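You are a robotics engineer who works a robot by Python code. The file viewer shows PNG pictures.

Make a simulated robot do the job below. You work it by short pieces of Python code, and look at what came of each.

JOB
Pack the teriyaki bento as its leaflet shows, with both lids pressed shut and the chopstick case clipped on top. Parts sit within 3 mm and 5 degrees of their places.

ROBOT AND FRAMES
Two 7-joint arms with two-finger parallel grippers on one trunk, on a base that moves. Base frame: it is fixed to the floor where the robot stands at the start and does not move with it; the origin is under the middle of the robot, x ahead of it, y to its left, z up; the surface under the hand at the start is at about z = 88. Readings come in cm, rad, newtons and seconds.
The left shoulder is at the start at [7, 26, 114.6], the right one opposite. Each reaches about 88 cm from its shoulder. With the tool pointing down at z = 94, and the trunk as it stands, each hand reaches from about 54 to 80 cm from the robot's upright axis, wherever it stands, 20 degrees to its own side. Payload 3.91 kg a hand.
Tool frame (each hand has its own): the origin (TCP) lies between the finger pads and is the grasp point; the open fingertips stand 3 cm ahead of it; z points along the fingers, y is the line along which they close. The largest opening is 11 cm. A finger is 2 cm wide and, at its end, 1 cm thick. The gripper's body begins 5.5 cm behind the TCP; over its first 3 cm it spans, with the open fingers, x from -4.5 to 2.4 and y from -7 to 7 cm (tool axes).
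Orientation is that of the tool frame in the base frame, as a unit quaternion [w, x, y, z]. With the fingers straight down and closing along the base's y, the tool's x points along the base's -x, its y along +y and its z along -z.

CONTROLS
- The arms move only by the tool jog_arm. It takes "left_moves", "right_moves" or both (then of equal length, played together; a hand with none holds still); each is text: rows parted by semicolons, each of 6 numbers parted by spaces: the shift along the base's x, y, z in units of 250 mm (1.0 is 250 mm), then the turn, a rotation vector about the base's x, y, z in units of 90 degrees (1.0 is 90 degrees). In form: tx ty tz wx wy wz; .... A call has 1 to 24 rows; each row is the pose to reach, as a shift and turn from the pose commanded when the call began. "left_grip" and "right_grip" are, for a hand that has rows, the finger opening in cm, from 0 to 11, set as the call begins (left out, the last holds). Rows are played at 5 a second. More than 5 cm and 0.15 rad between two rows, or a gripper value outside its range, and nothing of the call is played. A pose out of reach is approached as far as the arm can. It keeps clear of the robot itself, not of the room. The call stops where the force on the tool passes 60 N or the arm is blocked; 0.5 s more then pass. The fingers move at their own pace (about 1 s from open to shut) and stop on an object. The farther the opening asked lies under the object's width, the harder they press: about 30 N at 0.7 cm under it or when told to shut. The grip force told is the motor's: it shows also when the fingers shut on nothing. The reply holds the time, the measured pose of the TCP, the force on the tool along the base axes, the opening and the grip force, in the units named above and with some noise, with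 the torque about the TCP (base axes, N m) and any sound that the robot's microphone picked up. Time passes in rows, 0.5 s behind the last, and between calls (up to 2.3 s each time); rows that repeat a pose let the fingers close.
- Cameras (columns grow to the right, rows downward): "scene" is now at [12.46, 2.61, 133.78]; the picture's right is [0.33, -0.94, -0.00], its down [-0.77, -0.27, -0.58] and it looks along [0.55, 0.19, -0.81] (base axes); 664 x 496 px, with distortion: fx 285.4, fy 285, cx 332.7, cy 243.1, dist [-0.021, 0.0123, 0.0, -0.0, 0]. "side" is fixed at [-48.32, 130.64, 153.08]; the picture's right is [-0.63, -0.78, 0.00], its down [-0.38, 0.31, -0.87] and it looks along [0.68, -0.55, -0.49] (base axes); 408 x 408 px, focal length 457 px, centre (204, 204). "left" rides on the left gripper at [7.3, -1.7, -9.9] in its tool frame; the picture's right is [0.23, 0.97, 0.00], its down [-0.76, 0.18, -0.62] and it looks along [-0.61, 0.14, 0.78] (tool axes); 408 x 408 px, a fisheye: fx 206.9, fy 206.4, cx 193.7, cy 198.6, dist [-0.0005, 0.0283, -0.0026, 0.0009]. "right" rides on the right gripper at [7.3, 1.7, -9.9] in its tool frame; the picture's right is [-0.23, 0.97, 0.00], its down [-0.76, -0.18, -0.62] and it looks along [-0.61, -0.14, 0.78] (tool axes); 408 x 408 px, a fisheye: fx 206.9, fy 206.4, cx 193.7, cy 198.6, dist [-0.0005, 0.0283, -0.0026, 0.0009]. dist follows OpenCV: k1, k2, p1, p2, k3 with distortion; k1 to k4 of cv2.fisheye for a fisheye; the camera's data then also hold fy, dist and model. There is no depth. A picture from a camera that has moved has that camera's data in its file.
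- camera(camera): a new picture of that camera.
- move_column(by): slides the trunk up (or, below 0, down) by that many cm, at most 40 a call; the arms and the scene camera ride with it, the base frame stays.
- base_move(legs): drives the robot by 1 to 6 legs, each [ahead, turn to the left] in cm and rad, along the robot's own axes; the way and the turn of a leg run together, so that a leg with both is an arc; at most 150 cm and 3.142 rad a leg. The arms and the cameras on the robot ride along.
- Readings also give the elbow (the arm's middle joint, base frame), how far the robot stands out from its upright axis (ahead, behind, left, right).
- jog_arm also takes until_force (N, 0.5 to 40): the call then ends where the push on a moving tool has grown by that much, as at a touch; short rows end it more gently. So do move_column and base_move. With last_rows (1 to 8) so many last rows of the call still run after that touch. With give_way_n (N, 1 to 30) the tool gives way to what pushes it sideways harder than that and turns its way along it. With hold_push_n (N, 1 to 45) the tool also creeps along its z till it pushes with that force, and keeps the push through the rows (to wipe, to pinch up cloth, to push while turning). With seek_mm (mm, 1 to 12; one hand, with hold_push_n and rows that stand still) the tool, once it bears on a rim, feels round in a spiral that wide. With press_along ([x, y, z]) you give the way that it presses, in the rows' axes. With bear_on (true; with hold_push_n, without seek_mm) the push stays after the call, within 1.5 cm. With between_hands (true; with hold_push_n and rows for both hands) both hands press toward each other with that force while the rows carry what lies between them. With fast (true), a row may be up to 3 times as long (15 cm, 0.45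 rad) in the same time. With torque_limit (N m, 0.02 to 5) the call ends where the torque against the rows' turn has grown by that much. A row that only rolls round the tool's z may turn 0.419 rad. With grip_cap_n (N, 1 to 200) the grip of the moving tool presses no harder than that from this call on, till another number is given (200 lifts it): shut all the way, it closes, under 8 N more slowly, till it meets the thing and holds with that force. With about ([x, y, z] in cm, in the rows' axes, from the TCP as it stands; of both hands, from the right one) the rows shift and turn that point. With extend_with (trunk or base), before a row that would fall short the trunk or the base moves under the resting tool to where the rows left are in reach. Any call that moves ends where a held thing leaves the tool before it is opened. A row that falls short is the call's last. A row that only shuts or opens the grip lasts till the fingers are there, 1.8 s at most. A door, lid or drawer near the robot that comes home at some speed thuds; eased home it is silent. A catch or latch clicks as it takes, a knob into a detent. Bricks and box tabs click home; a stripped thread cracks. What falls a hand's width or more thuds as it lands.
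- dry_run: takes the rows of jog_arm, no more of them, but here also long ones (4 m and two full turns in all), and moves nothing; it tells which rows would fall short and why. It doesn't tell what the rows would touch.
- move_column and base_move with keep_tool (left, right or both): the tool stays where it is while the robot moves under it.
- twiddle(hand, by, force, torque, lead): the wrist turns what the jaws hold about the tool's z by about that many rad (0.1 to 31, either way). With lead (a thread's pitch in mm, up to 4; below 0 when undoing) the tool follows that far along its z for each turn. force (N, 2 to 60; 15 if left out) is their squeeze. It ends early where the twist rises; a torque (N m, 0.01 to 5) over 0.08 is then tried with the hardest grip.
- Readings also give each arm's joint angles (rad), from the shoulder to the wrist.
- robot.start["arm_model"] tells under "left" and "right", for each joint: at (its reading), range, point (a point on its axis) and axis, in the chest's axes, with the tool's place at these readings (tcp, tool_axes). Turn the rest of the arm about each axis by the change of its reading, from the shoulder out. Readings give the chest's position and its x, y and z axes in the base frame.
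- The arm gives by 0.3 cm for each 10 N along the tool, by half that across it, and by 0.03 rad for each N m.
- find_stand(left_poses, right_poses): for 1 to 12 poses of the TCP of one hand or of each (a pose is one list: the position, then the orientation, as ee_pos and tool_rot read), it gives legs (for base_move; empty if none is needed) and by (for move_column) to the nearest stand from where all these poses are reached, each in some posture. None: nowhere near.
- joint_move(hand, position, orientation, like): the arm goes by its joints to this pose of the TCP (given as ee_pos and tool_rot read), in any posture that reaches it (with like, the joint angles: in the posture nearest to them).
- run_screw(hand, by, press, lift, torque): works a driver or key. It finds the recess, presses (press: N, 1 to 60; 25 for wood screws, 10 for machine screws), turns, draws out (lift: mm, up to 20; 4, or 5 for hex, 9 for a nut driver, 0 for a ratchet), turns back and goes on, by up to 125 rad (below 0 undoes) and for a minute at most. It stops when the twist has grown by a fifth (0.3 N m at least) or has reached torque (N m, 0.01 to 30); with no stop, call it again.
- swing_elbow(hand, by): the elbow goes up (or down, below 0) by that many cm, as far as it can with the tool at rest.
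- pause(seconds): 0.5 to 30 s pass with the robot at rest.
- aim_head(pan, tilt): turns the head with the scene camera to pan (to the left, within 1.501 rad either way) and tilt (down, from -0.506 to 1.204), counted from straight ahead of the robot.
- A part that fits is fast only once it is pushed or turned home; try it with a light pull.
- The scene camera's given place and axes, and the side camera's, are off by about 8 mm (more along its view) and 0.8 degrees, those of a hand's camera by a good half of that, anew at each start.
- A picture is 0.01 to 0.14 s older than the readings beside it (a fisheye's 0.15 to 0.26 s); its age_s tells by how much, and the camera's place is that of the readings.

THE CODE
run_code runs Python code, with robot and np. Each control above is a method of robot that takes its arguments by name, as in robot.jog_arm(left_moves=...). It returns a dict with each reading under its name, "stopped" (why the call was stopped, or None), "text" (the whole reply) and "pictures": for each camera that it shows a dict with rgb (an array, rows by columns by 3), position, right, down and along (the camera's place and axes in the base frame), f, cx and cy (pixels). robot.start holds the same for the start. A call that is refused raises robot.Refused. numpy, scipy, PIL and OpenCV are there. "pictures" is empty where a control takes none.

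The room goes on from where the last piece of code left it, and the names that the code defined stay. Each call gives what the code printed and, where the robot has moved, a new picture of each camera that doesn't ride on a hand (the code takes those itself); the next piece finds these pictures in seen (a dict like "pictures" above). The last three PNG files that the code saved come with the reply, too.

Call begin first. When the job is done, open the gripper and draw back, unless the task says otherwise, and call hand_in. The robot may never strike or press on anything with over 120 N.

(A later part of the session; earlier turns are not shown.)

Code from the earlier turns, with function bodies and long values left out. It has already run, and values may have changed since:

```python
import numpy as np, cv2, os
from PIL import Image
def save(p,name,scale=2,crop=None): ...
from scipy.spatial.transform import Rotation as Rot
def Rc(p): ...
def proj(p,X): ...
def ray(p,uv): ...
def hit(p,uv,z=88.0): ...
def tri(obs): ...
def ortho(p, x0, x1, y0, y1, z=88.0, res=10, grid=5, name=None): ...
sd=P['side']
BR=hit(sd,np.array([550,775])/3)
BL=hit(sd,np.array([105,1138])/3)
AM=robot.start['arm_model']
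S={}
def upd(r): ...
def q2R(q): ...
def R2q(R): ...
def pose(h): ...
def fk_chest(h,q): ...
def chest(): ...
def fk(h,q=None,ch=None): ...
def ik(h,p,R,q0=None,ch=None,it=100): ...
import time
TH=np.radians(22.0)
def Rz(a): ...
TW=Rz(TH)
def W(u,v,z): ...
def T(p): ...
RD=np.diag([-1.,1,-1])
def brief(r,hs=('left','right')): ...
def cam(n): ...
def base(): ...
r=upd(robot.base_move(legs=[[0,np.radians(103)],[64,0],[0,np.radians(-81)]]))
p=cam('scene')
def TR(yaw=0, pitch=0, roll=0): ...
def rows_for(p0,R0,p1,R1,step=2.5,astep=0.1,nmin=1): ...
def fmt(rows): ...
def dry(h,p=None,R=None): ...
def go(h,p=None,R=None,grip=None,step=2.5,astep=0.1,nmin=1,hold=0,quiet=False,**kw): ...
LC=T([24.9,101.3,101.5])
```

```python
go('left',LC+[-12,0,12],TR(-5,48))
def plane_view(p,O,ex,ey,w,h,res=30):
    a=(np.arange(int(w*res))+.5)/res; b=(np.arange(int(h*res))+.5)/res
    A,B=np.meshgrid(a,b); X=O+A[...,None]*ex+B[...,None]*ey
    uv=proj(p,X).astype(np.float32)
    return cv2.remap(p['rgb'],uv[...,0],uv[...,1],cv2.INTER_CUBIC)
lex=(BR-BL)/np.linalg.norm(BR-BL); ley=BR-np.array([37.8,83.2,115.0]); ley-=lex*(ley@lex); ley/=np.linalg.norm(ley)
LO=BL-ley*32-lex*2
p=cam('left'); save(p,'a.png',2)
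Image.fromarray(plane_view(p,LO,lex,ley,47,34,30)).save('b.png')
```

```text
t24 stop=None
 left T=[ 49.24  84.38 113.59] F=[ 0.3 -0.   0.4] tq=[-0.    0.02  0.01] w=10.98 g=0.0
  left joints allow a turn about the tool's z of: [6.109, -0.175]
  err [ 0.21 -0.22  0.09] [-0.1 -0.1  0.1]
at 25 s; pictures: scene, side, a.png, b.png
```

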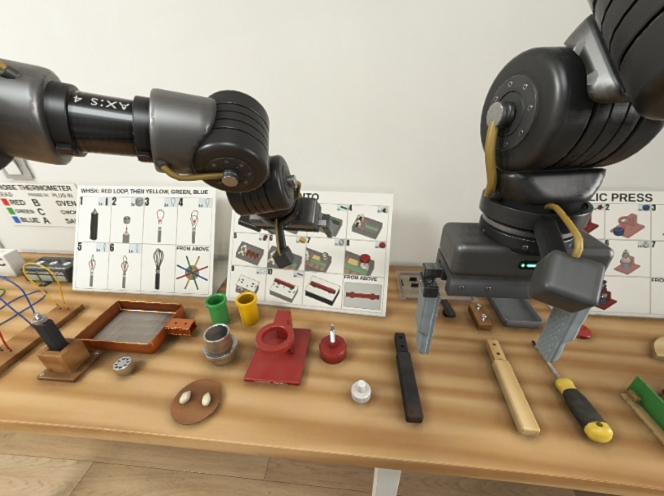

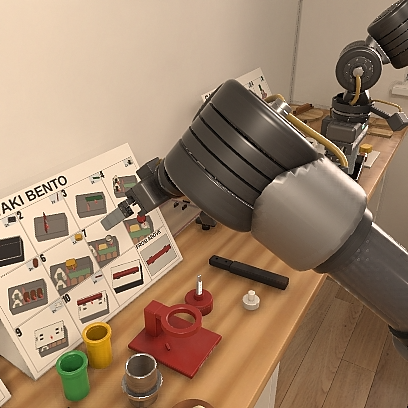

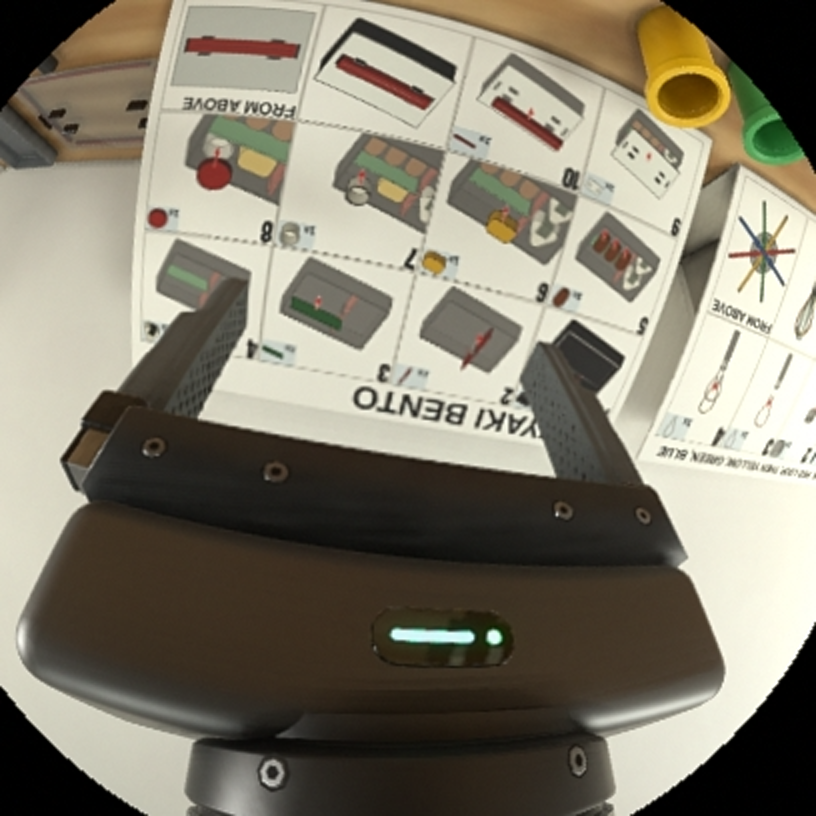

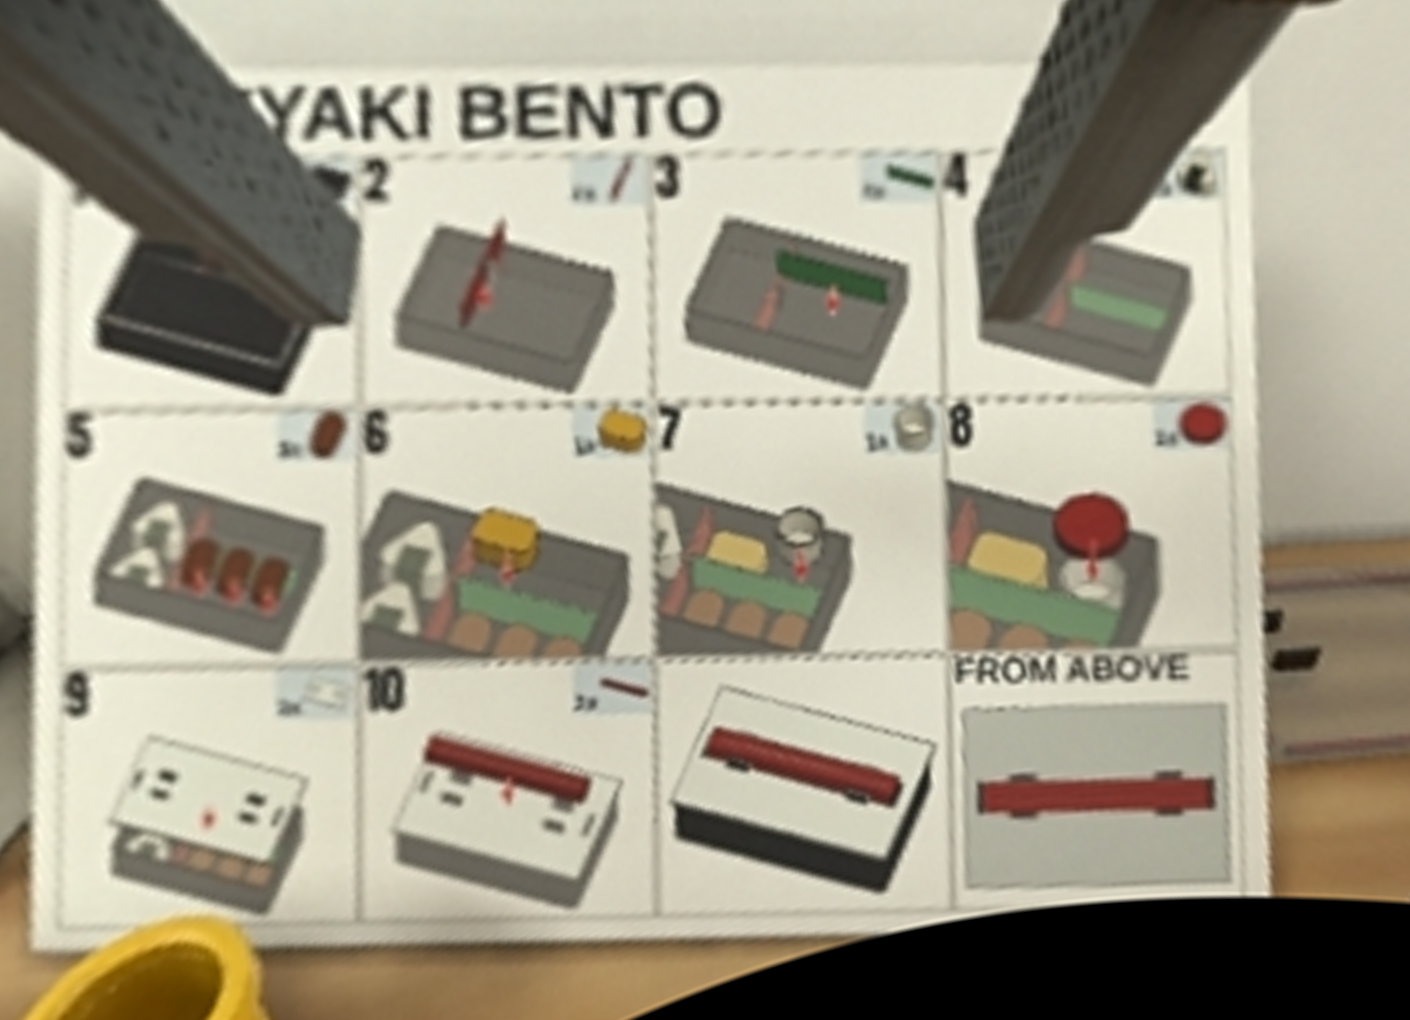

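```python
LV=[p]
for dv in (9,-9):
    go('left',LC+[-10+dv*0.09,dv,10],TR(-5,60),quiet=True)
    LV.append(cam('left')); print(T(S['left_elbow']).round(1),S['left_joint angles'])
pv=[plane_view(q,LO,lex,ley,47,34,15) for q in LV]
Image.fromarray(np.vstack([np.hstack(pv[:2]),np.hstack([pv[2],pv[2]*0])])).save('a.png')
```

```text
[ 18.8 116.5 132.1] [2.182, 0.602, -2.075, 1.89, -0.859, -0.536, 2.69]
[ 25.  100.3 131. ] [2.037, 0.161, -1.803, 1.696, -1.237, -0.6, 3.011]
at 28 s; pictures: scene, side, a.png
```

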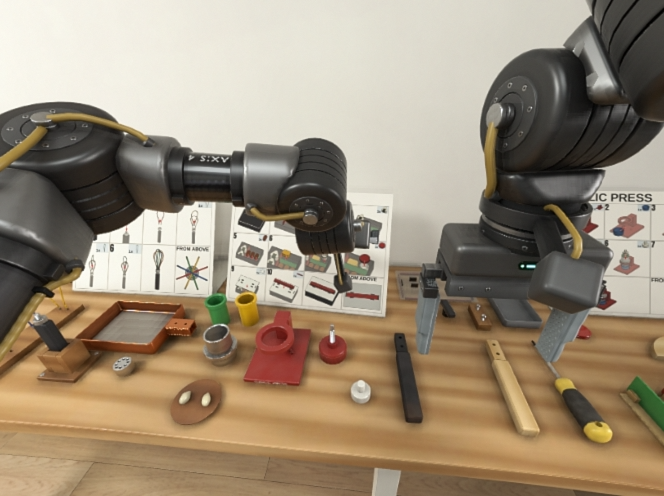

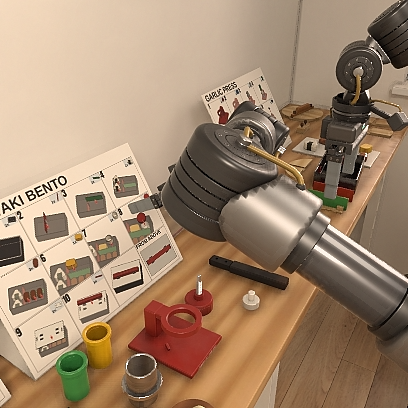

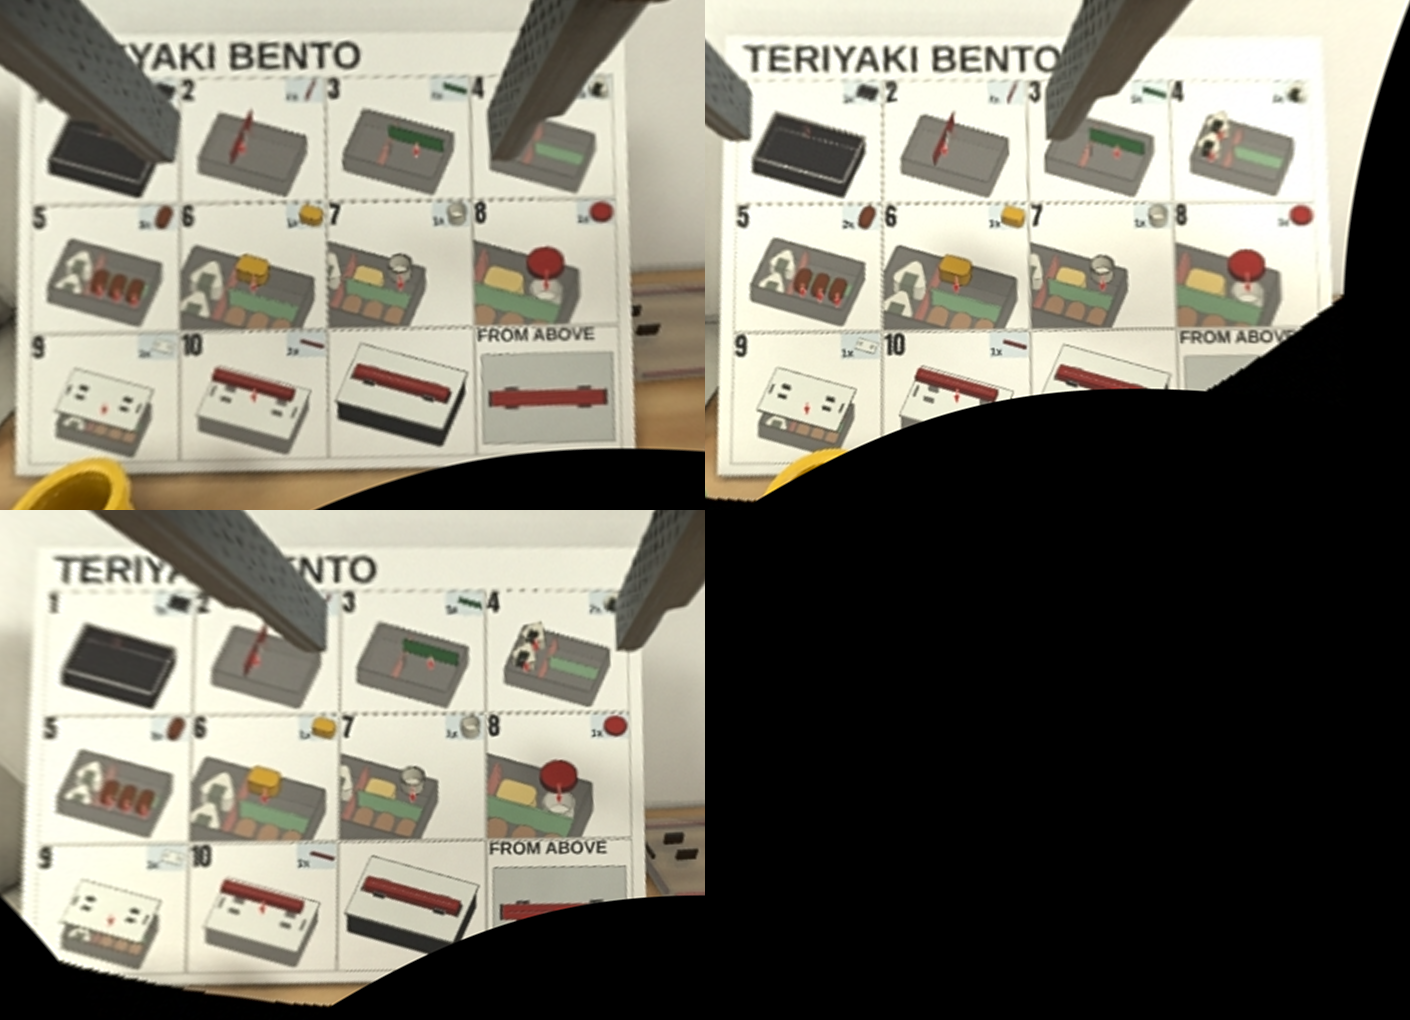

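```python
gp={(1,1):[(180,203),(177,203),(191,205)],(3,1):[(472,199),(469,202),(486,204)],(1,2):[(179,331),(177,332),(188,333)],(3,2):[(475,326),(471,328),(487,329)],(2,0):[(326,76),(323,81),(340,81)]}
G={}
for k,l in gp.items():
    X,e=tri([(q,proj(q,LO+lex*a/15+ley*b/15)) for q,(a,b) in zip(LV,l)]); G[k]=X; print(k,T(X).round(2),e)
A=np.array([[1,k[0],k[1]] for k in G]); B=np.array(list(G.values()))
co=np.linalg.lstsq(A,B,rcond=None)[0]; print(co,np.linalg.norm(co[1]),np.linalg.norm(co[2]),(A@co-B).round(2))
gO=co[0]; gx=co[1]/np.linalg.norm(co[1]); gy=co[2]-gx*(co[2]@gx); gy/=np.linalg.norm(gy); gn=np.cross(gy,gx); print(T(gn),T(gx),T(gy))
cw=np.linalg.norm(co[1]); chh=np.linalg.norm(co[2])
```

```text
(1, 1) [ 64.75  95.77 103.92] [array([-0.8,  0.2]), array([ 0.5, -0.7]), array([0.4, 0.4])]
(3, 1) [ 63.3   75.28 103.91] [array([-1.9, -0.5]), array([ 1.1, -0.4]), array([1. , 0.8])]
(1, 2) [60.41 96.17 96.12] [array([-0.6, -0.3]), array([ 0.6, -0.1]), array([0.1, 0.4])]
(3, 2) [59.01 75.57 96.08] [array([-1.5, -0.3]), array([ 0.9, -0.3]), array([0.9, 0.6])]
(2, 0) [ 68.26  85.19 111.57] [array([-1.5, -0.5]), array([0.8, 0.3]), array([0.7, 0.2])]
[[ 2.50259224e+01  1.24154486e+02  1.11642742e+02]
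 [ 3.18707807e+00 -9.79475370e+00 -1.34994658e-02]
 [-4.09853077e+00 -1.28936352e+00 -7.74618844e+00]] 10.30023537584677 8.857982172099772 [[-0.04  0.02 -0.03]
 [ 0.   -0.03 -0.05]
 [ 0.03 -0.02  0.01]
 [-0.01  0.02  0.03]
 [ 0.02  0.01  0.04]]
[-0.87243745  0.05999966  0.4850288 ] [-0.0693355  -0.99759254 -0.0013106 ] [-0.48378248  0.03477313 -0.8744972 ]
at 28 s; pictures: none, as the robot has not moved
```

```python
sc=seen['scene']
print(T(tri([(sd,np.array([462,901])/3),(sc,np.array([555,622])/2)])[0]))
print(T(tri([(sd,np.array([598,826])/3),(sc,np.array([664,650])/2)])[0]))
print(T(tri([(sd,np.array([290,990])/3),(sc,np.array([493,598])/2)])[0]))
CAMOFF={'left':np.array([7.3,-1.7,-9.9]),'right':np.array([7.3,1.7,-9.9])}
def panel_pose(c,r,pitch=70,up=2.5,clear=3.0,roll=10,dx=0,dy=0):
    R=TR(-4,pitch)@Rz(np.radians(roll))
    Q=gO+gx*(cw*(c+.5)+dx)+gy*(chh*(r+.5)+dy)
    tips=[R@(np.array([sx,sy,3.0])-CAMOFF['left']) for sx in(-1,1) for sy in(-6.5,6.5)]
    dep=max(-(t@gn) for t in tips)
    C=Q+gy*up+gn*(dep+clear)
    return T(C-R@CAMOFF['left']),R,T(C),dep+clear
for c,r in [(3,0),(2,0),(1,0),(0,0),(0,1),(1,1),(2,1),(3,1)]:
    p_,R_,C_,d_=panel_pose(c,r); q,e=ik('left',W(*p_),R_)
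    print(c,r,p_.round(1),C_.round(1),round(d_,1),round(e,3),T(fk('left',q)[2][3]).round(0),T(fk('left',q)[2][5]).round(0))
```

```text
[42.95007821 87.9184733  97.1119942 ]
[40.27895621 76.34172938 96.28740498]
[48.84935732 97.06199527 94.82073954]
3 0 [ 62.7  70.5 116.4] [ 50.9  70.9 112.8] 14.9 0.0 [ 26.  93. 129.] [ 45.  72. 123.]
2 0 [ 63.4  80.8 116.4] [ 51.6  81.2 112.8] 14.9 0.0 [ 26. 103. 129.] [ 46.  82. 123.]
1 0 [ 64.2  91.  116.4] [ 52.3  91.5 112.8] 14.9 0.001 [ 24. 111. 128.] [ 46.  92. 123.]
0 0 [ 64.9 101.3 116.4] [ 53.  101.7 112.8] 14.9 0.0 [ 21. 117. 127.] [ 47. 103. 123.]
0 1 [ 60.6 101.6 108.7] [ 48.7 102.  105.1] 14.9 0.0 [ 19. 121. 123.] [ 43. 103. 115.]
1 1 [ 59.9  91.3 108.7] [ 48.   91.8 105. ] 14.9 0.0 [ 23. 114. 125.] [ 42.  93. 115.]
2 1 [ 59.2  81.1 108.7] [ 47.3  81.5 105. ] 14.9 0.0 [ 26. 105. 127.] [ 41.  82. 115.]
3 1 [ 58.4  70.8 108.7] [ 46.6  71.2 105. ] 14.9 0.0 [ 27.  95. 126.] [ 41.  72. 115.]
at 28 s; pictures: none, as the robot has not moved
```

```python
PAN={}
def panel_view(p,c,r,res=70,m=0.4):
    return plane_view(p,gO+gx*(cw*c-m)+gy*(chh*r-m),gx,gy,cw+2*m,chh+2*m,res)
for c,r in [(3,0),(2,0),(1,0),(0,0),(0,1),(1,1),(2,1),(3,1)]:
    PAN[(c,r)]=[]
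    for dx,dy in [(0,0),(0.6,0.3),(-0.5,0.5),(0.2,-0.5),(-.3,-.2)]:
        p_,R_,C_,d_=panel_pose(c,r,dx=dx,dy=dy)
        rr=go('left',p_,R_,quiet=True,hold=1)
        assert not rr['stopped']
        PAN[(c,r)].append(cam('left'))
v=[panel_view(PAN[k][0],*k) for k in [(0,0),(1,0),(2,0),(3,0),(0,1),(1,1),(2,1),(3,1)]]
Image.fromarray(np.vstack([np.hstack(v[:2]),np.hstack(v[2:4])])).save('a.png')
Image.fromarray(np.vstack([np.hstack(v[4:6]),np.hstack(v[6:8])])).save('b.png')
```

```text
at 65 s; pictures: scene, side, a.png, b.png
```

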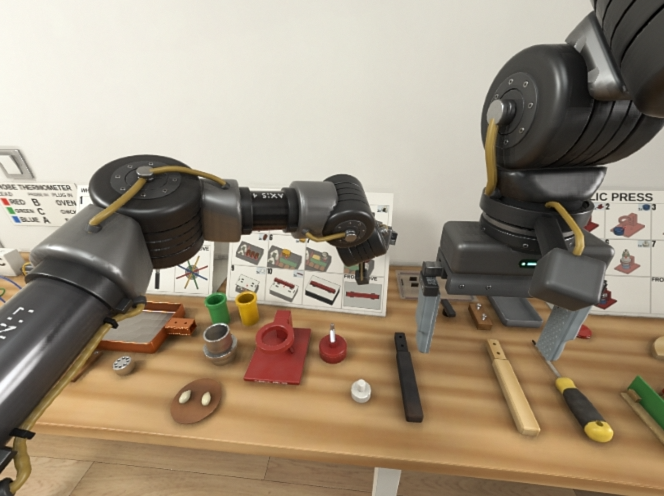

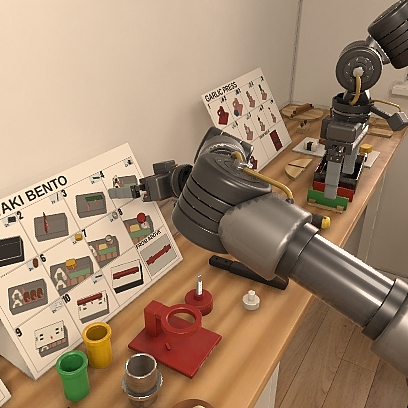

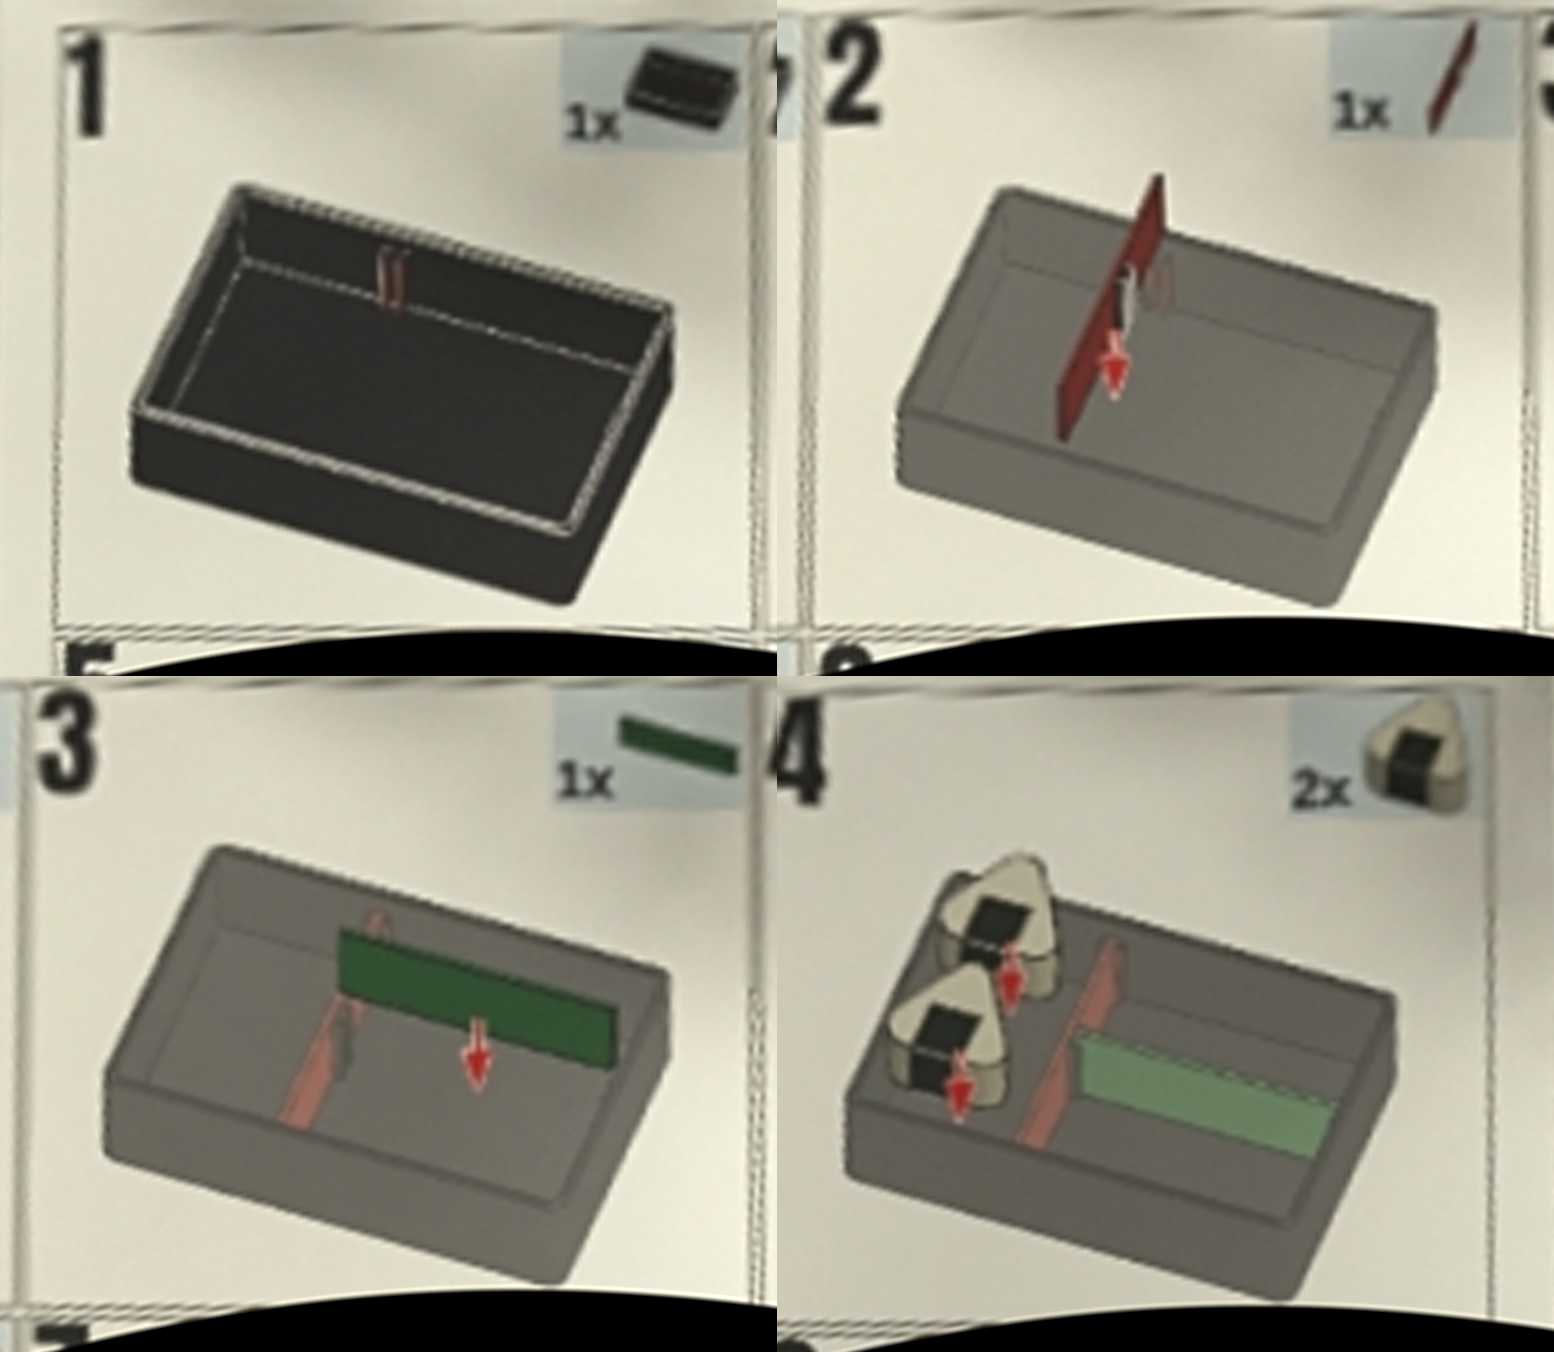

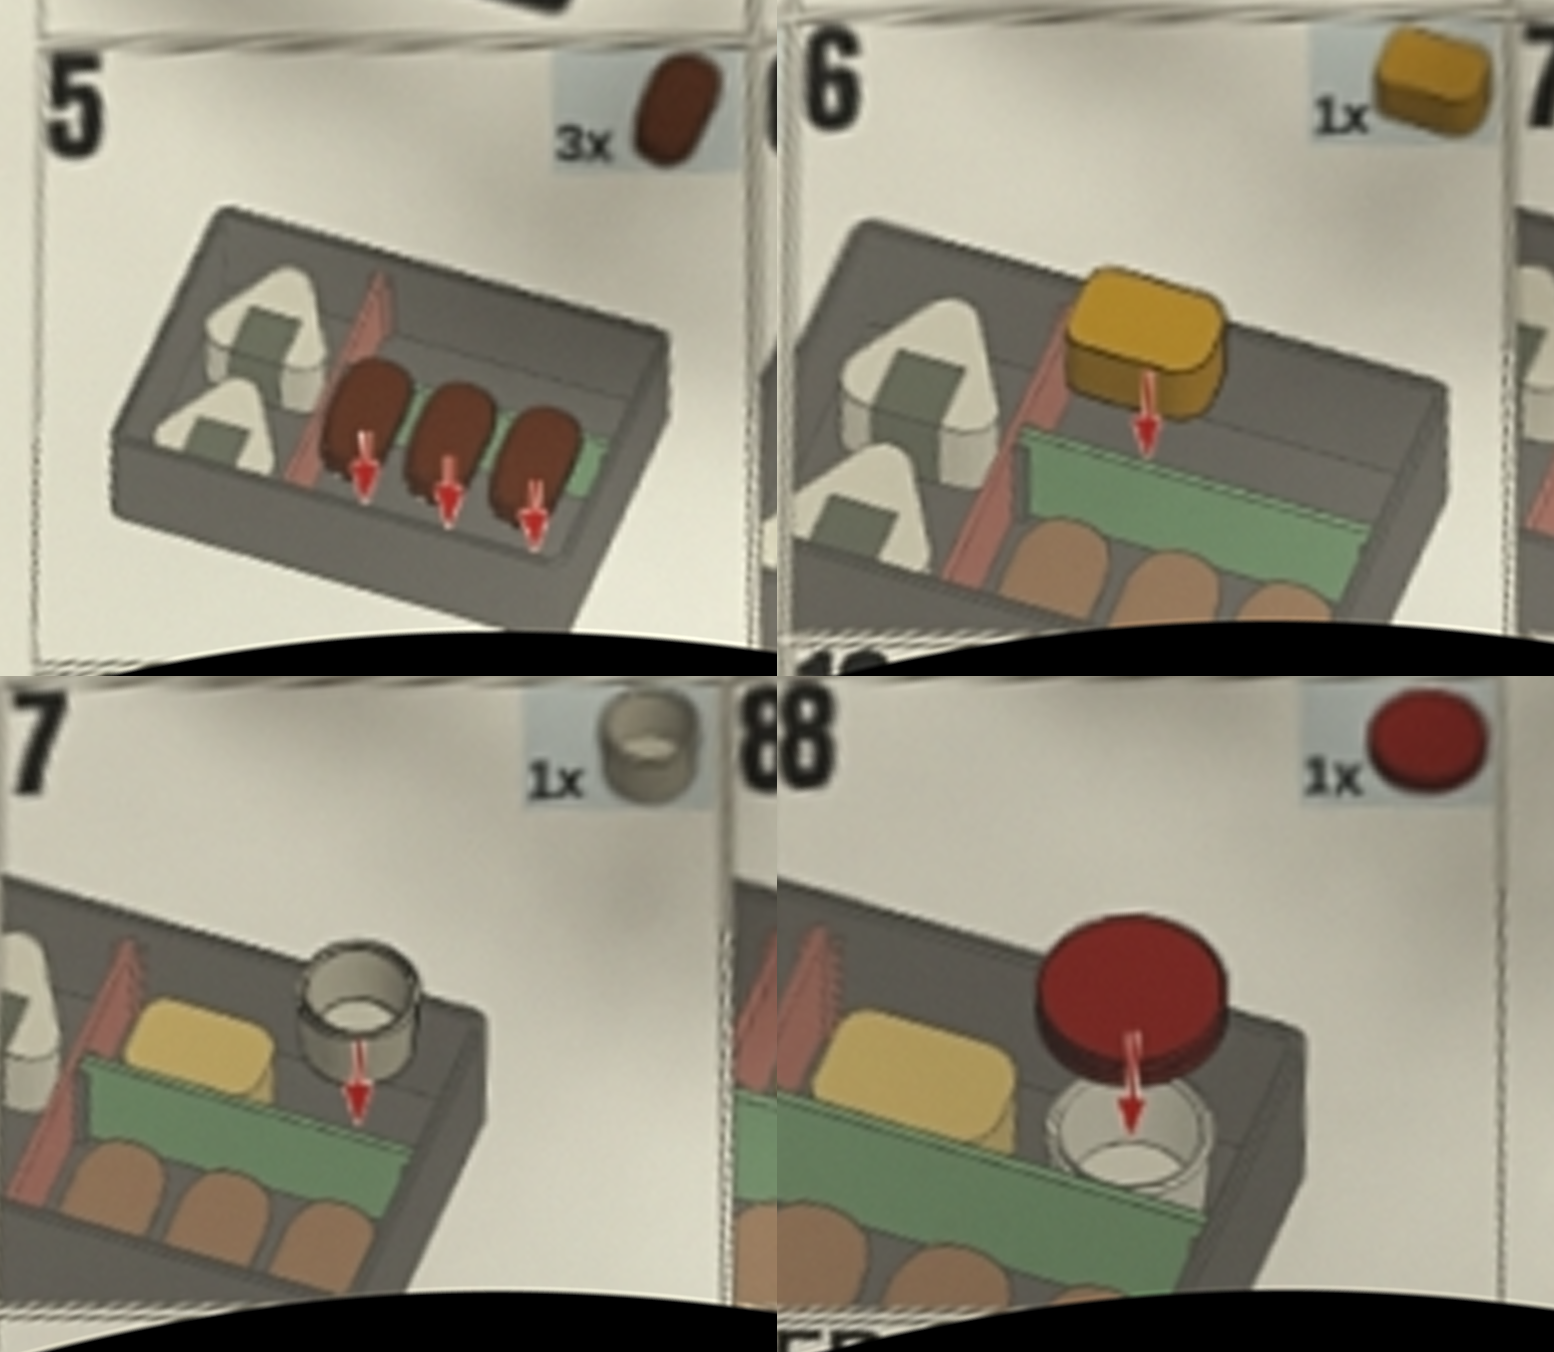

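```python
go('left',T(pose('left')[0])+[-4,0,2],None,quiet=True)
for c,r in [(3,2),(2,2),(1,2),(0,2)]:
    PAN[(c,r)]=[]
    for dx,dy in [(0,0),(0.6,0.3),(-0.5,-0.3)]:
        p_,R_,C_,d_=panel_pose(c,r,pitch=50,up=-4.5,dx=dx,dy=dy,roll=5)
        assert C_[2]>103.5,C_
        rr=go('left',p_,R_,quiet=True,hold=1)
        assert not rr['stopped']
        PAN[(c,r)].append(cam('left'))
    print(p_.round(1),C_.round(1))
v=[panel_view(PAN[k][0],*k) for k in [(0,2),(1,2),(2,2),(3,2)]]
Image.fromarray(np.vstack([np.hstack(v[:2]),np.hstack(v[2:4])])).save('a.png')
go('left',[42,95,120],TR(0,20))
```

```text
[ 56.1  72.1 104.2] [ 43.7  71.9 104.9]
[ 56.8  82.4 104.2] [ 44.4  82.2 104.9]
[ 57.5  92.7 104.2] [ 45.1  92.5 104.9]
[ 58.2 102.9 104.2] [ 45.8 102.7 104.9]
t81 stop=None
 left T=[ 41.7   95.21 119.77] F=[-0.1 -0.9 -0.2] tq=[-0.02 -0.   -0.01] w=10.98 g=0.1
  left joints allow a turn about the tool's z of: [5.76, -0.349]
  err [-0.3   0.21 -0.23] [-0.2 -0.  -0. ]
at 81 s; pictures: scene, side, a.png
```

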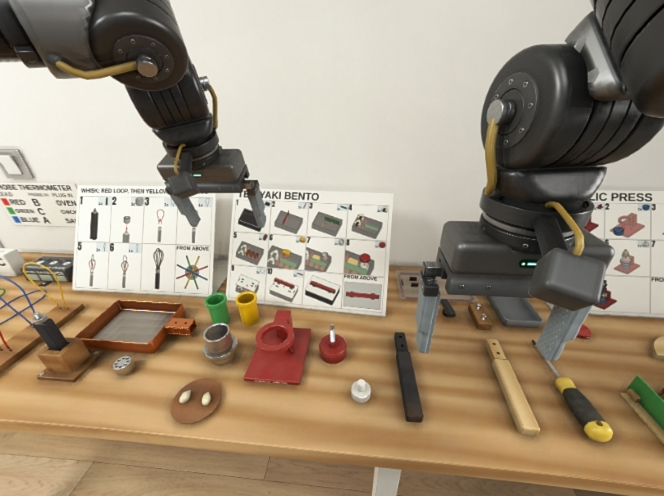

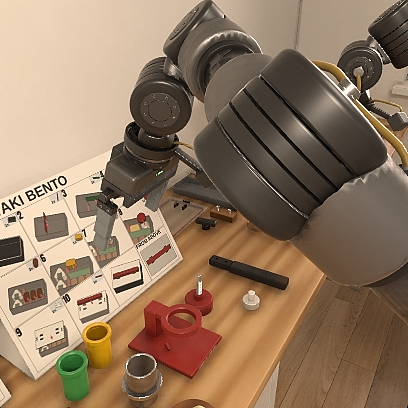

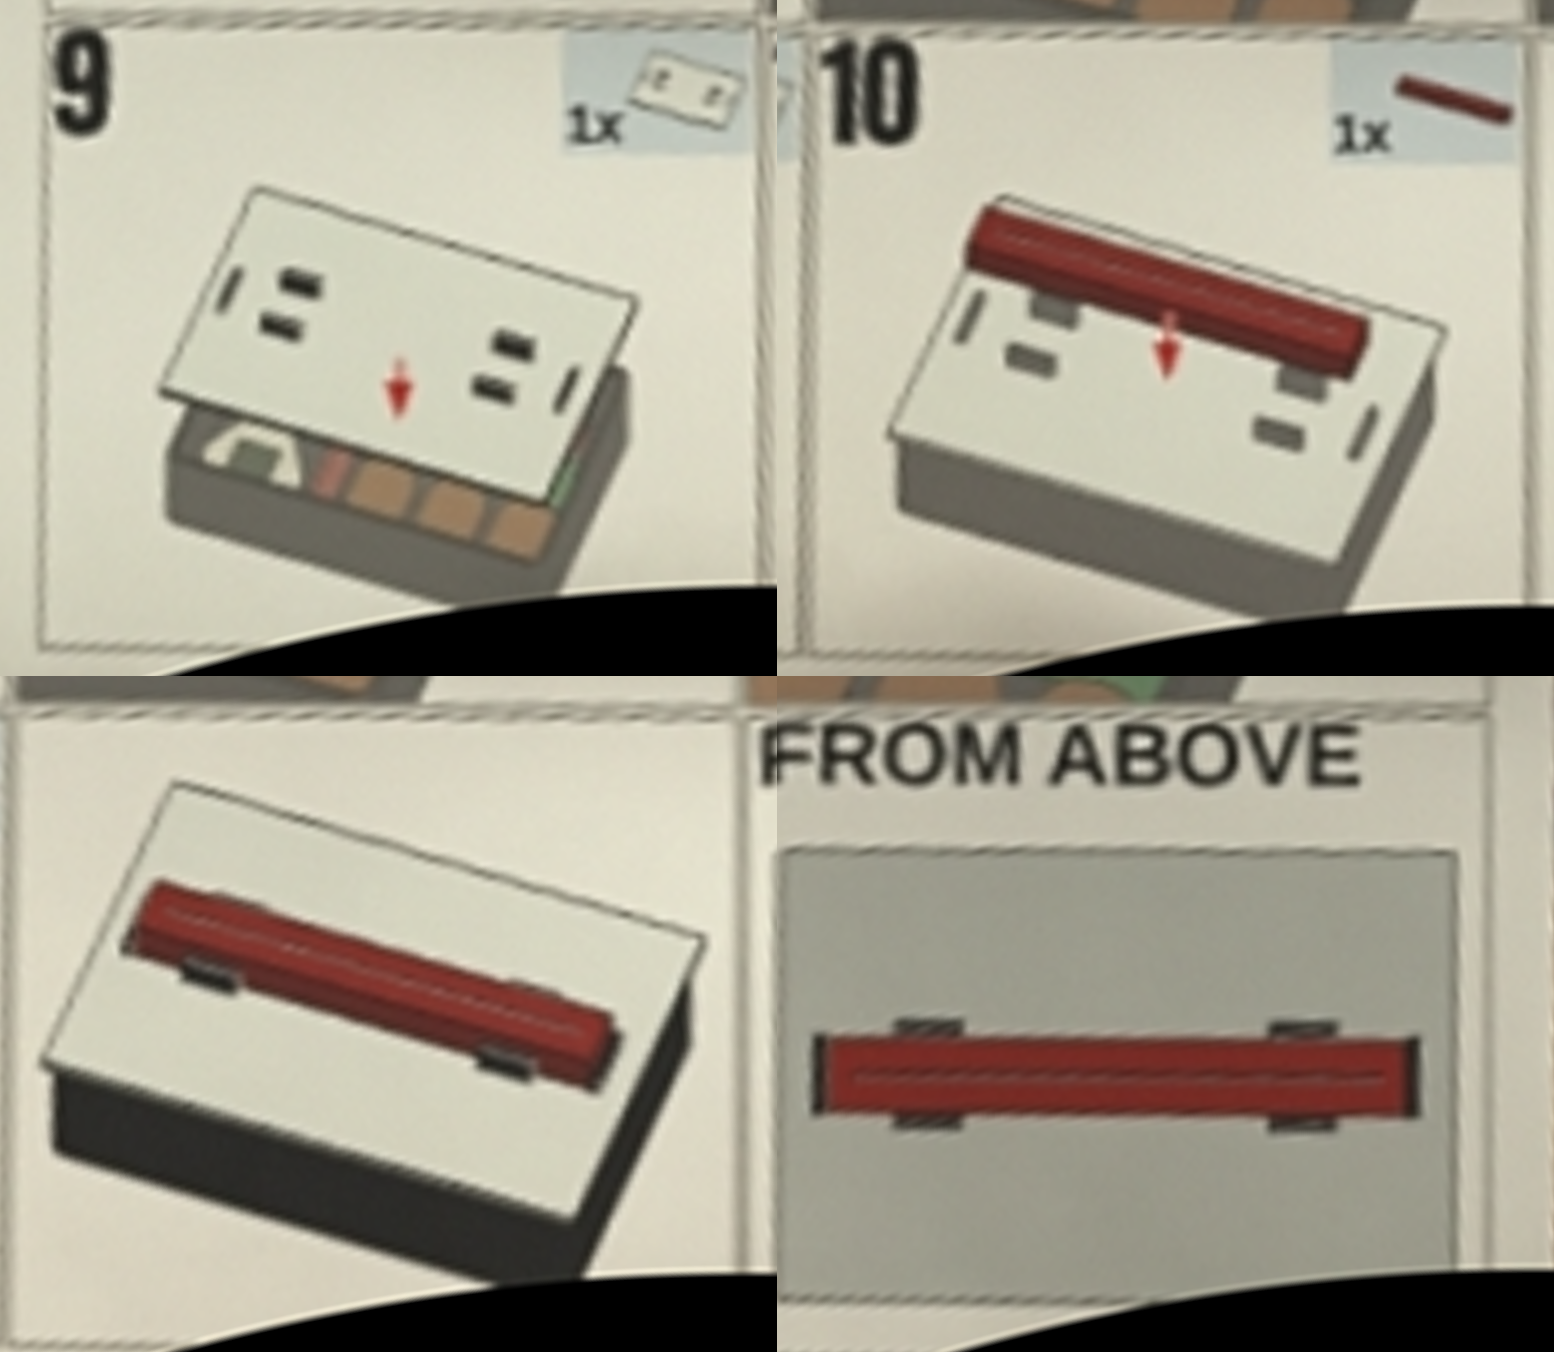

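```python
import pickle
pickle.dump(dict(PAN=PAN,gO=gO,gx=gx,gy=gy,cw=cw,chh=chh),open('leaf.pkl','wb'))
rng=np.random.default_rng(0)
def margin(h,q):
    rg=np.array(AM[h]['range']); return np.min(np.minimum(q-rg[:,0],rg[:,1]-q))
def reach(h,p,R,ch,n=6):
    rg=np.array(AM[h]['range']); best=None
    for i in range(n):
        q0=np.array(AM[h]['at']) if i==0 else np.array(AM[h]['at'])+rng.normal(0,.6,7)
        if i>0: q0[6]=rng.uniform(-3,3)
        q0=np.clip(q0,rg[:,0]+.05,rg[:,1]-.05)
        q,e=ik(h,p,R,q0,ch,60)
        if e<2e-3:
            m=margin(h,q)
            if best is None or m>best[0]: best=(m,q)
    return best
t0=time.time()
for zc in (105,114.6,125,135):
    for d in (35,42,50,58,66,74):
        ch=(W(34-d,3,zc),TW)
        s=''
        for h in('left','right'):
            b=reach(h,W(34,3,93),TR(0),ch)
            s+=' | '+(str(b[1].round(2))+' elb'+str(T(fk(h,b[1],ch)[2][3]).round(0)) if b else 'none')
        print(zc,d,s)
print(time.time()-t0)
```

```text
105 35  | [ 2.29 -0.01 -1.82  2.12 -0.96  0.48 -2.52] elb[ 35.  26. 129.] | [ 2.16  0.01 -1.67  2.12 -1.16  0.45 -2.54] elb[ 38. -20. 126.]
105 42  | [ 2.27 -0.01 -1.95  1.91 -0.97  0.53 -2.76] elb[ 29.  26. 128.] | [ 2.42 -0.08 -2.16  1.93 -0.67  0.58 -2.69] elb[ 25. -17. 132.]
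105 50  | [ 2.46 -0.24 -2.54  1.68 -0.29  0.76 -2.72] elb[ 16.  18. 132.] | [ 2.29 -0.09 -2.18  1.63 -0.84  0.67 -2.96] elb[ 20. -17. 128.]
105 58  | [ 2.06 -0.15 -2.05  1.12 -1.29  0.67  2.82] elb[ 16.  21. 121.] | [ 2.06 -0.15 -2.04  1.12 -1.29  0.67  2.82] elb[ 16. -15. 121.]
105 66  | none | none
105 74  | none | none
114.6 35  | [ 2.16 -0.12 -2.03  2.15 -0.83  0.23 -2.49] elb[ 38.  22. 134.] | [ 1.94 -0.05 -1.77  2.14 -1.19  0.19 -2.53] elb[ 41. -18. 127.]
114.6 42  | [ 2.11 -0.08 -2.08  1.93 -0.88  0.32 -2.73] elb[ 32.  23. 132.] | [ 2.16 -0.11 -2.15  1.94 -0.78  0.34 -2.7 ] elb[ 31. -16. 134.]
114.6 50  | [ 2.21 -0.21 -2.44  1.68 -0.51  0.53 -2.81] elb[ 22.  19. 135.] | [ 2.15 -0.15 -2.32  1.67 -0.69  0.5  -2.89] elb[ 23. -15. 133.]
114.6 58  | [ 1.87 -0.12 -2.    1.16 -1.25  0.45  2.86] elb[ 19.  22. 124.] | [ 1.83 -0.11 -1.93  1.13 -1.33  0.4   2.82] elb[ 19. -16. 123.]
114.6 66  | none | none
114.6 74  | none | none
125 35  | [ 1.79 -0.13 -2.03  2.06 -1.04 -0.03 -2.58] elb[ 43.  21. 132.] | [ 1.74 -0.11 -1.98  2.06 -1.11 -0.04 -2.59] elb[ 43. -16. 130.]
125 42  | [ 1.78 -0.08 -2.06  1.84 -1.03  0.07 -2.82] elb[ 36.  23. 131.] | [ 1.94 -0.18 -2.29  1.87 -0.73  0.14 -2.74] elb[ 34. -14. 136.]
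125 50  | [ 1.88 -0.16 -2.31  1.58 -0.78  0.3  -2.97] elb[ 27.  21. 134.] | [ 1.89 -0.17 -2.33  1.58 -0.75  0.31 -2.96] elb[ 27. -15. 135.]
125 58  | [ 1.68 -0.14 -2.08  1.1  -1.14  0.32  2.86] elb[ 20.  21. 128.] | [ 1.59 -0.12 -1.87  1.03 -1.32  0.17  2.74] elb[ 20. -16. 125.]
125 66  | none | none
125 74  | none | none
135 35  | [ 1.46 -0.11 -2.06  1.87 -1.15 -0.24 -2.76] elb[ 43.  22. 130.] | [ 1.48 -0.12 -2.08  1.87 -1.12 -0.23 -2.75] elb[ 43. -16. 130.]
135 42  | [ 1.67 -0.2  -2.34  1.7  -0.78 -0.   -2.85] elb[ 36.  19. 136.] | [ 1.52 -0.09 -2.1   1.67 -1.05 -0.1  -2.97] elb[ 36. -17. 132.]
135 50  | [ 1.33 -0.04 -1.75  1.27 -1.34 -0.18  2.88] elb[ 27.  25. 125.] | [ 1.27 -0.03 -1.64  1.25 -1.41 -0.26  2.84] elb[ 27. -19. 124.]
135 58  | [ 1.47 -0.2  -2.14  0.89 -1.07  0.25  2.76] elb[ 19.  19. 130.] | [ 1.45 -0.19 -2.08  0.86 -1.11  0.21  2.71] elb[ 19. -13. 129.]
135 66  | none | none
135 74  | none | none
12.393482446670532
at 81 s; pictures: none, as the robot has not moved
```

```python
go('left',[28,93,119],TR(-22,0))
def drive_to(u,v,hd=0,back=False):
    (cu,cv,_),h0=base()
    d=np.hypot(u-cu,v-cv); a=np.degrees(np.arctan2(v-cv,u-cu))
    if back: a+=180; d=-d
    wrap=lambda x:(x+180)%360-180
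    legs=[[0,np.radians(wrap(a-h0))],[float(d),0],[0,np.radians(wrap(hd-a))]]
    legs=[[float(a),float(b)] for a,b in legs if abs(a)+abs(b)>.003]
    print(legs)
    r=upd(robot.base_move(legs=legs)); print(r['stopped'],base()); return r
drive_to(-12,3,0,back=True)
upd(robot.aim_head(pan=0,tilt=0.9))
print(S['text'])
```

```text
t82 stop=None
 left T=[ 28.36  93.04 119.05] F=[ 0.   0.3 -0.2] tq=[-0.   -0.01  0.03] w=10.98 g=0.1
  left joints allow a turn about the tool's z of: [5.585, -0.524]
  err [0.36 0.04 0.05] [-0.1 -0.2 -0.1]
[[0.0, 1.6466770463123492], [-68.84722216618475, 0.0], [0.0, -1.6362050708003837]]
None (array([-10.1,   2.9, 114.6]), np.float64(1.4))
t: 95.5
left_ee_pos: [21.66, 36.65, 118.98]
left_tool_rot: [0.001, -0.017, 1.0, 0.0]
left_contact_force: [-0.3, 0.0, 0.1]
left_torque: [0.01, -0.03, 0.02]
left_grip_width: 10.98
left_grasp_force: 0.0
left_joint angles: [2.634, 0.435, -2.129, 1.868, -1.281, 0.883, 2.485]
left_elbow: [-2.64, 45.47, 144.94]
right_ee_pos: [28.01, 3.05, 116.91]
right_tool_rot: [0.0, -0.203, 0.979, 0.0]
right_contact_force: [-0.2, -0.4, 1.0]
right_torque: [-0.02, 0.02, 0.01]
right_grip_width: 11.0
right_grasp_force: 0.0
right_joint angles: [2.365, 0.349, -1.52, 2.07, -1.461, 0.806, -2.923]
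right_elbow: [33.81, -21.4, 140.74]
trunk travel left (down, up): [-65.6, 28.4]
robot x, y, heading: [-10.22, -0.97, 0.416]
stands out: [49.6, 28.4, 47.1, 41.9]
chest position: [-10.48, -1.11, 114.62]
chest axes: [[0.9173, 0.3982, -0.0002], [-0.3982, 0.9173, 0.0], [0.0002, 0.0001, 1.0]]
head pan, tilt: [0.0, 0.899]
at 96 s; pictures: scene, side
```

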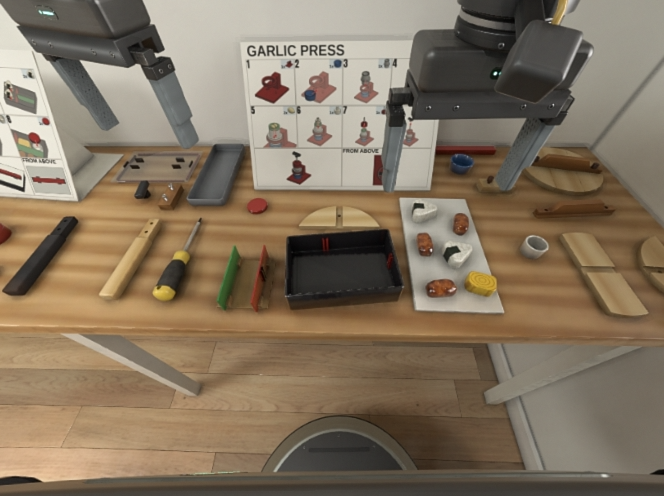

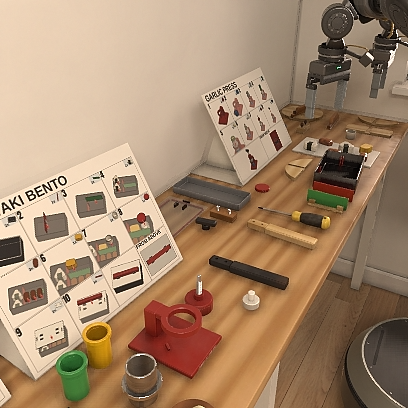

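```python
def snap(h):
    r=robot.camera(camera=h); p=dict(r['pictures'][h]); upd(r)
    p['ee'],p['eR']=pose(h); p['hand']=h; p['w']=S[h+'_grip_width']; p['fk']=fk(h)[:2]
    return p
def tortho(p,u0,u1,v0,v1,z=88.0,res=20,grid=0,name=None,alpha=.25):
    us=u1-(np.arange(int(round((u1-u0)*res)))+.5)/res; vs=v1-(np.arange(int(round((v1-v0)*res)))+.5)/res
    V,U=np.meshgrid(vs,us)
    X=np.stack([U,V,np.full_like(U,z)],-1)@TW.T
    uv=proj(p,X).astype(np.float32)
    im=cv2.remap(p['rgb'],uv[...,0],uv[...,1],cv2.INTER_CUBIC)
    if grid:
        ov=im.copy()
        for x in np.arange(np.ceil(u0/grid)*grid,u1,grid):
            r=int((u1-x)*res); cv2.line(ov,(0,r),(im.shape[1],r),(0,255,255),1)
        for y in np.arange(np.ceil(v0/grid)*grid,v1,grid):
            c=int((v1-y)*res); cv2.line(ov,(c,0),(c,im.shape[0]),(0,255,255),1)
        im=cv2.addWeighted(im,1-alpha,ov,alpha,0)
        for x in np.arange(np.ceil(u0/grid)*grid,u1,grid):
            r=int((u1-x)*res); cv2.putText(im,'%g'%x,(2,r-2),0,.4,(0,255,255),1)
        for y in np.arange(np.ceil(v0/grid)*grid,v1,grid):
            c=int((v1-y)*res); cv2.putText(im,'%g'%y,(c+2,12),0,.4,(0,255,255),1)
    if name: Image.fromarray(im).save(name)
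    return im
def tile(ims,nc,name=None,scale=1):
    ims=[i['rgb'] if isinstance(i,dict) else i for i in ims]
    while len(ims)%nc: ims=ims+[ims[0]*0]
    im=np.vstack([np.hstack(ims[i:i+nc]) for i in range(0,len(ims),nc)])
    if scale!=1: im=cv2.resize(im,None,fx=scale,fy=scale,interpolation=cv2.INTER_CUBIC)
    if name: Image.fromarray(im).save(name)
    return im
CR=[]
for yaw in (-10,-50,-90,-130,-170):
    r=go('right',[40,-16,103],TR(yaw),hold=2,quiet=True)
    CR.append(snap('right')); print(yaw,T(S['right_ee_pos']).round(2),S['right_joint angles'],T(S['right_elbow']).round(0))
for p in CR:
    print((p['eR'].T@(p['position']-p['ee'])).round(2),(p['fk'][1].T@(p['position']-p['fk'][0])).round(2),(Rc(p)@p['eR'])[2].round(4))
tile(CR,3,'a.png',1.2)
```

```text
-10 [ 39.93 -16.11 103.01] [2.421, 0.311, -2.435, 1.941, -0.799, 0.572, -3.019] [ 24. -32. 141.]
-50 [ 39.99 -15.83 103.04] [2.299, 0.401, -2.199, 1.923, -1.058, 0.517, -2.367] [ 26. -34. 137.]
-90 [ 40.09 -16.06 102.86] [2.255, 0.431, -2.126, 1.916, -1.141, 0.499, -1.688] [ 26. -36. 136.]
-130 [ 39.99 -15.95 103.18] [2.229, 0.443, -2.068, 1.911, -1.197, 0.489, -1.016] [ 26. -36. 135.]
-170 [ 39.89 -16.05 102.84] [2.192, 0.459, -2.014, 1.908, -1.251, 0.469, -0.318] [ 27. -36. 134.]
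[ 7.32  1.75 -9.81] [ 7.31  1.72 -9.71] [-0.6064 -0.1412  0.7825]
[ 7.5   1.75 -9.82] [ 7.32  1.59 -9.78] [-0.6063 -0.1431  0.7823]
[ 7.32  1.69 -9.94] [ 7.22  1.77 -9.82] [-0.6064 -0.14    0.7828]
[ 7.35  1.65 -9.74] [ 7.31  1.68 -9.79] [-0.6061 -0.1407  0.7829]
[ 7.48  1.51 -9.85] [ 7.37  1.54 -9.79] [-0.6089 -0.1403  0.7809]
at 106 s; pictures: scene, side, a.png
```

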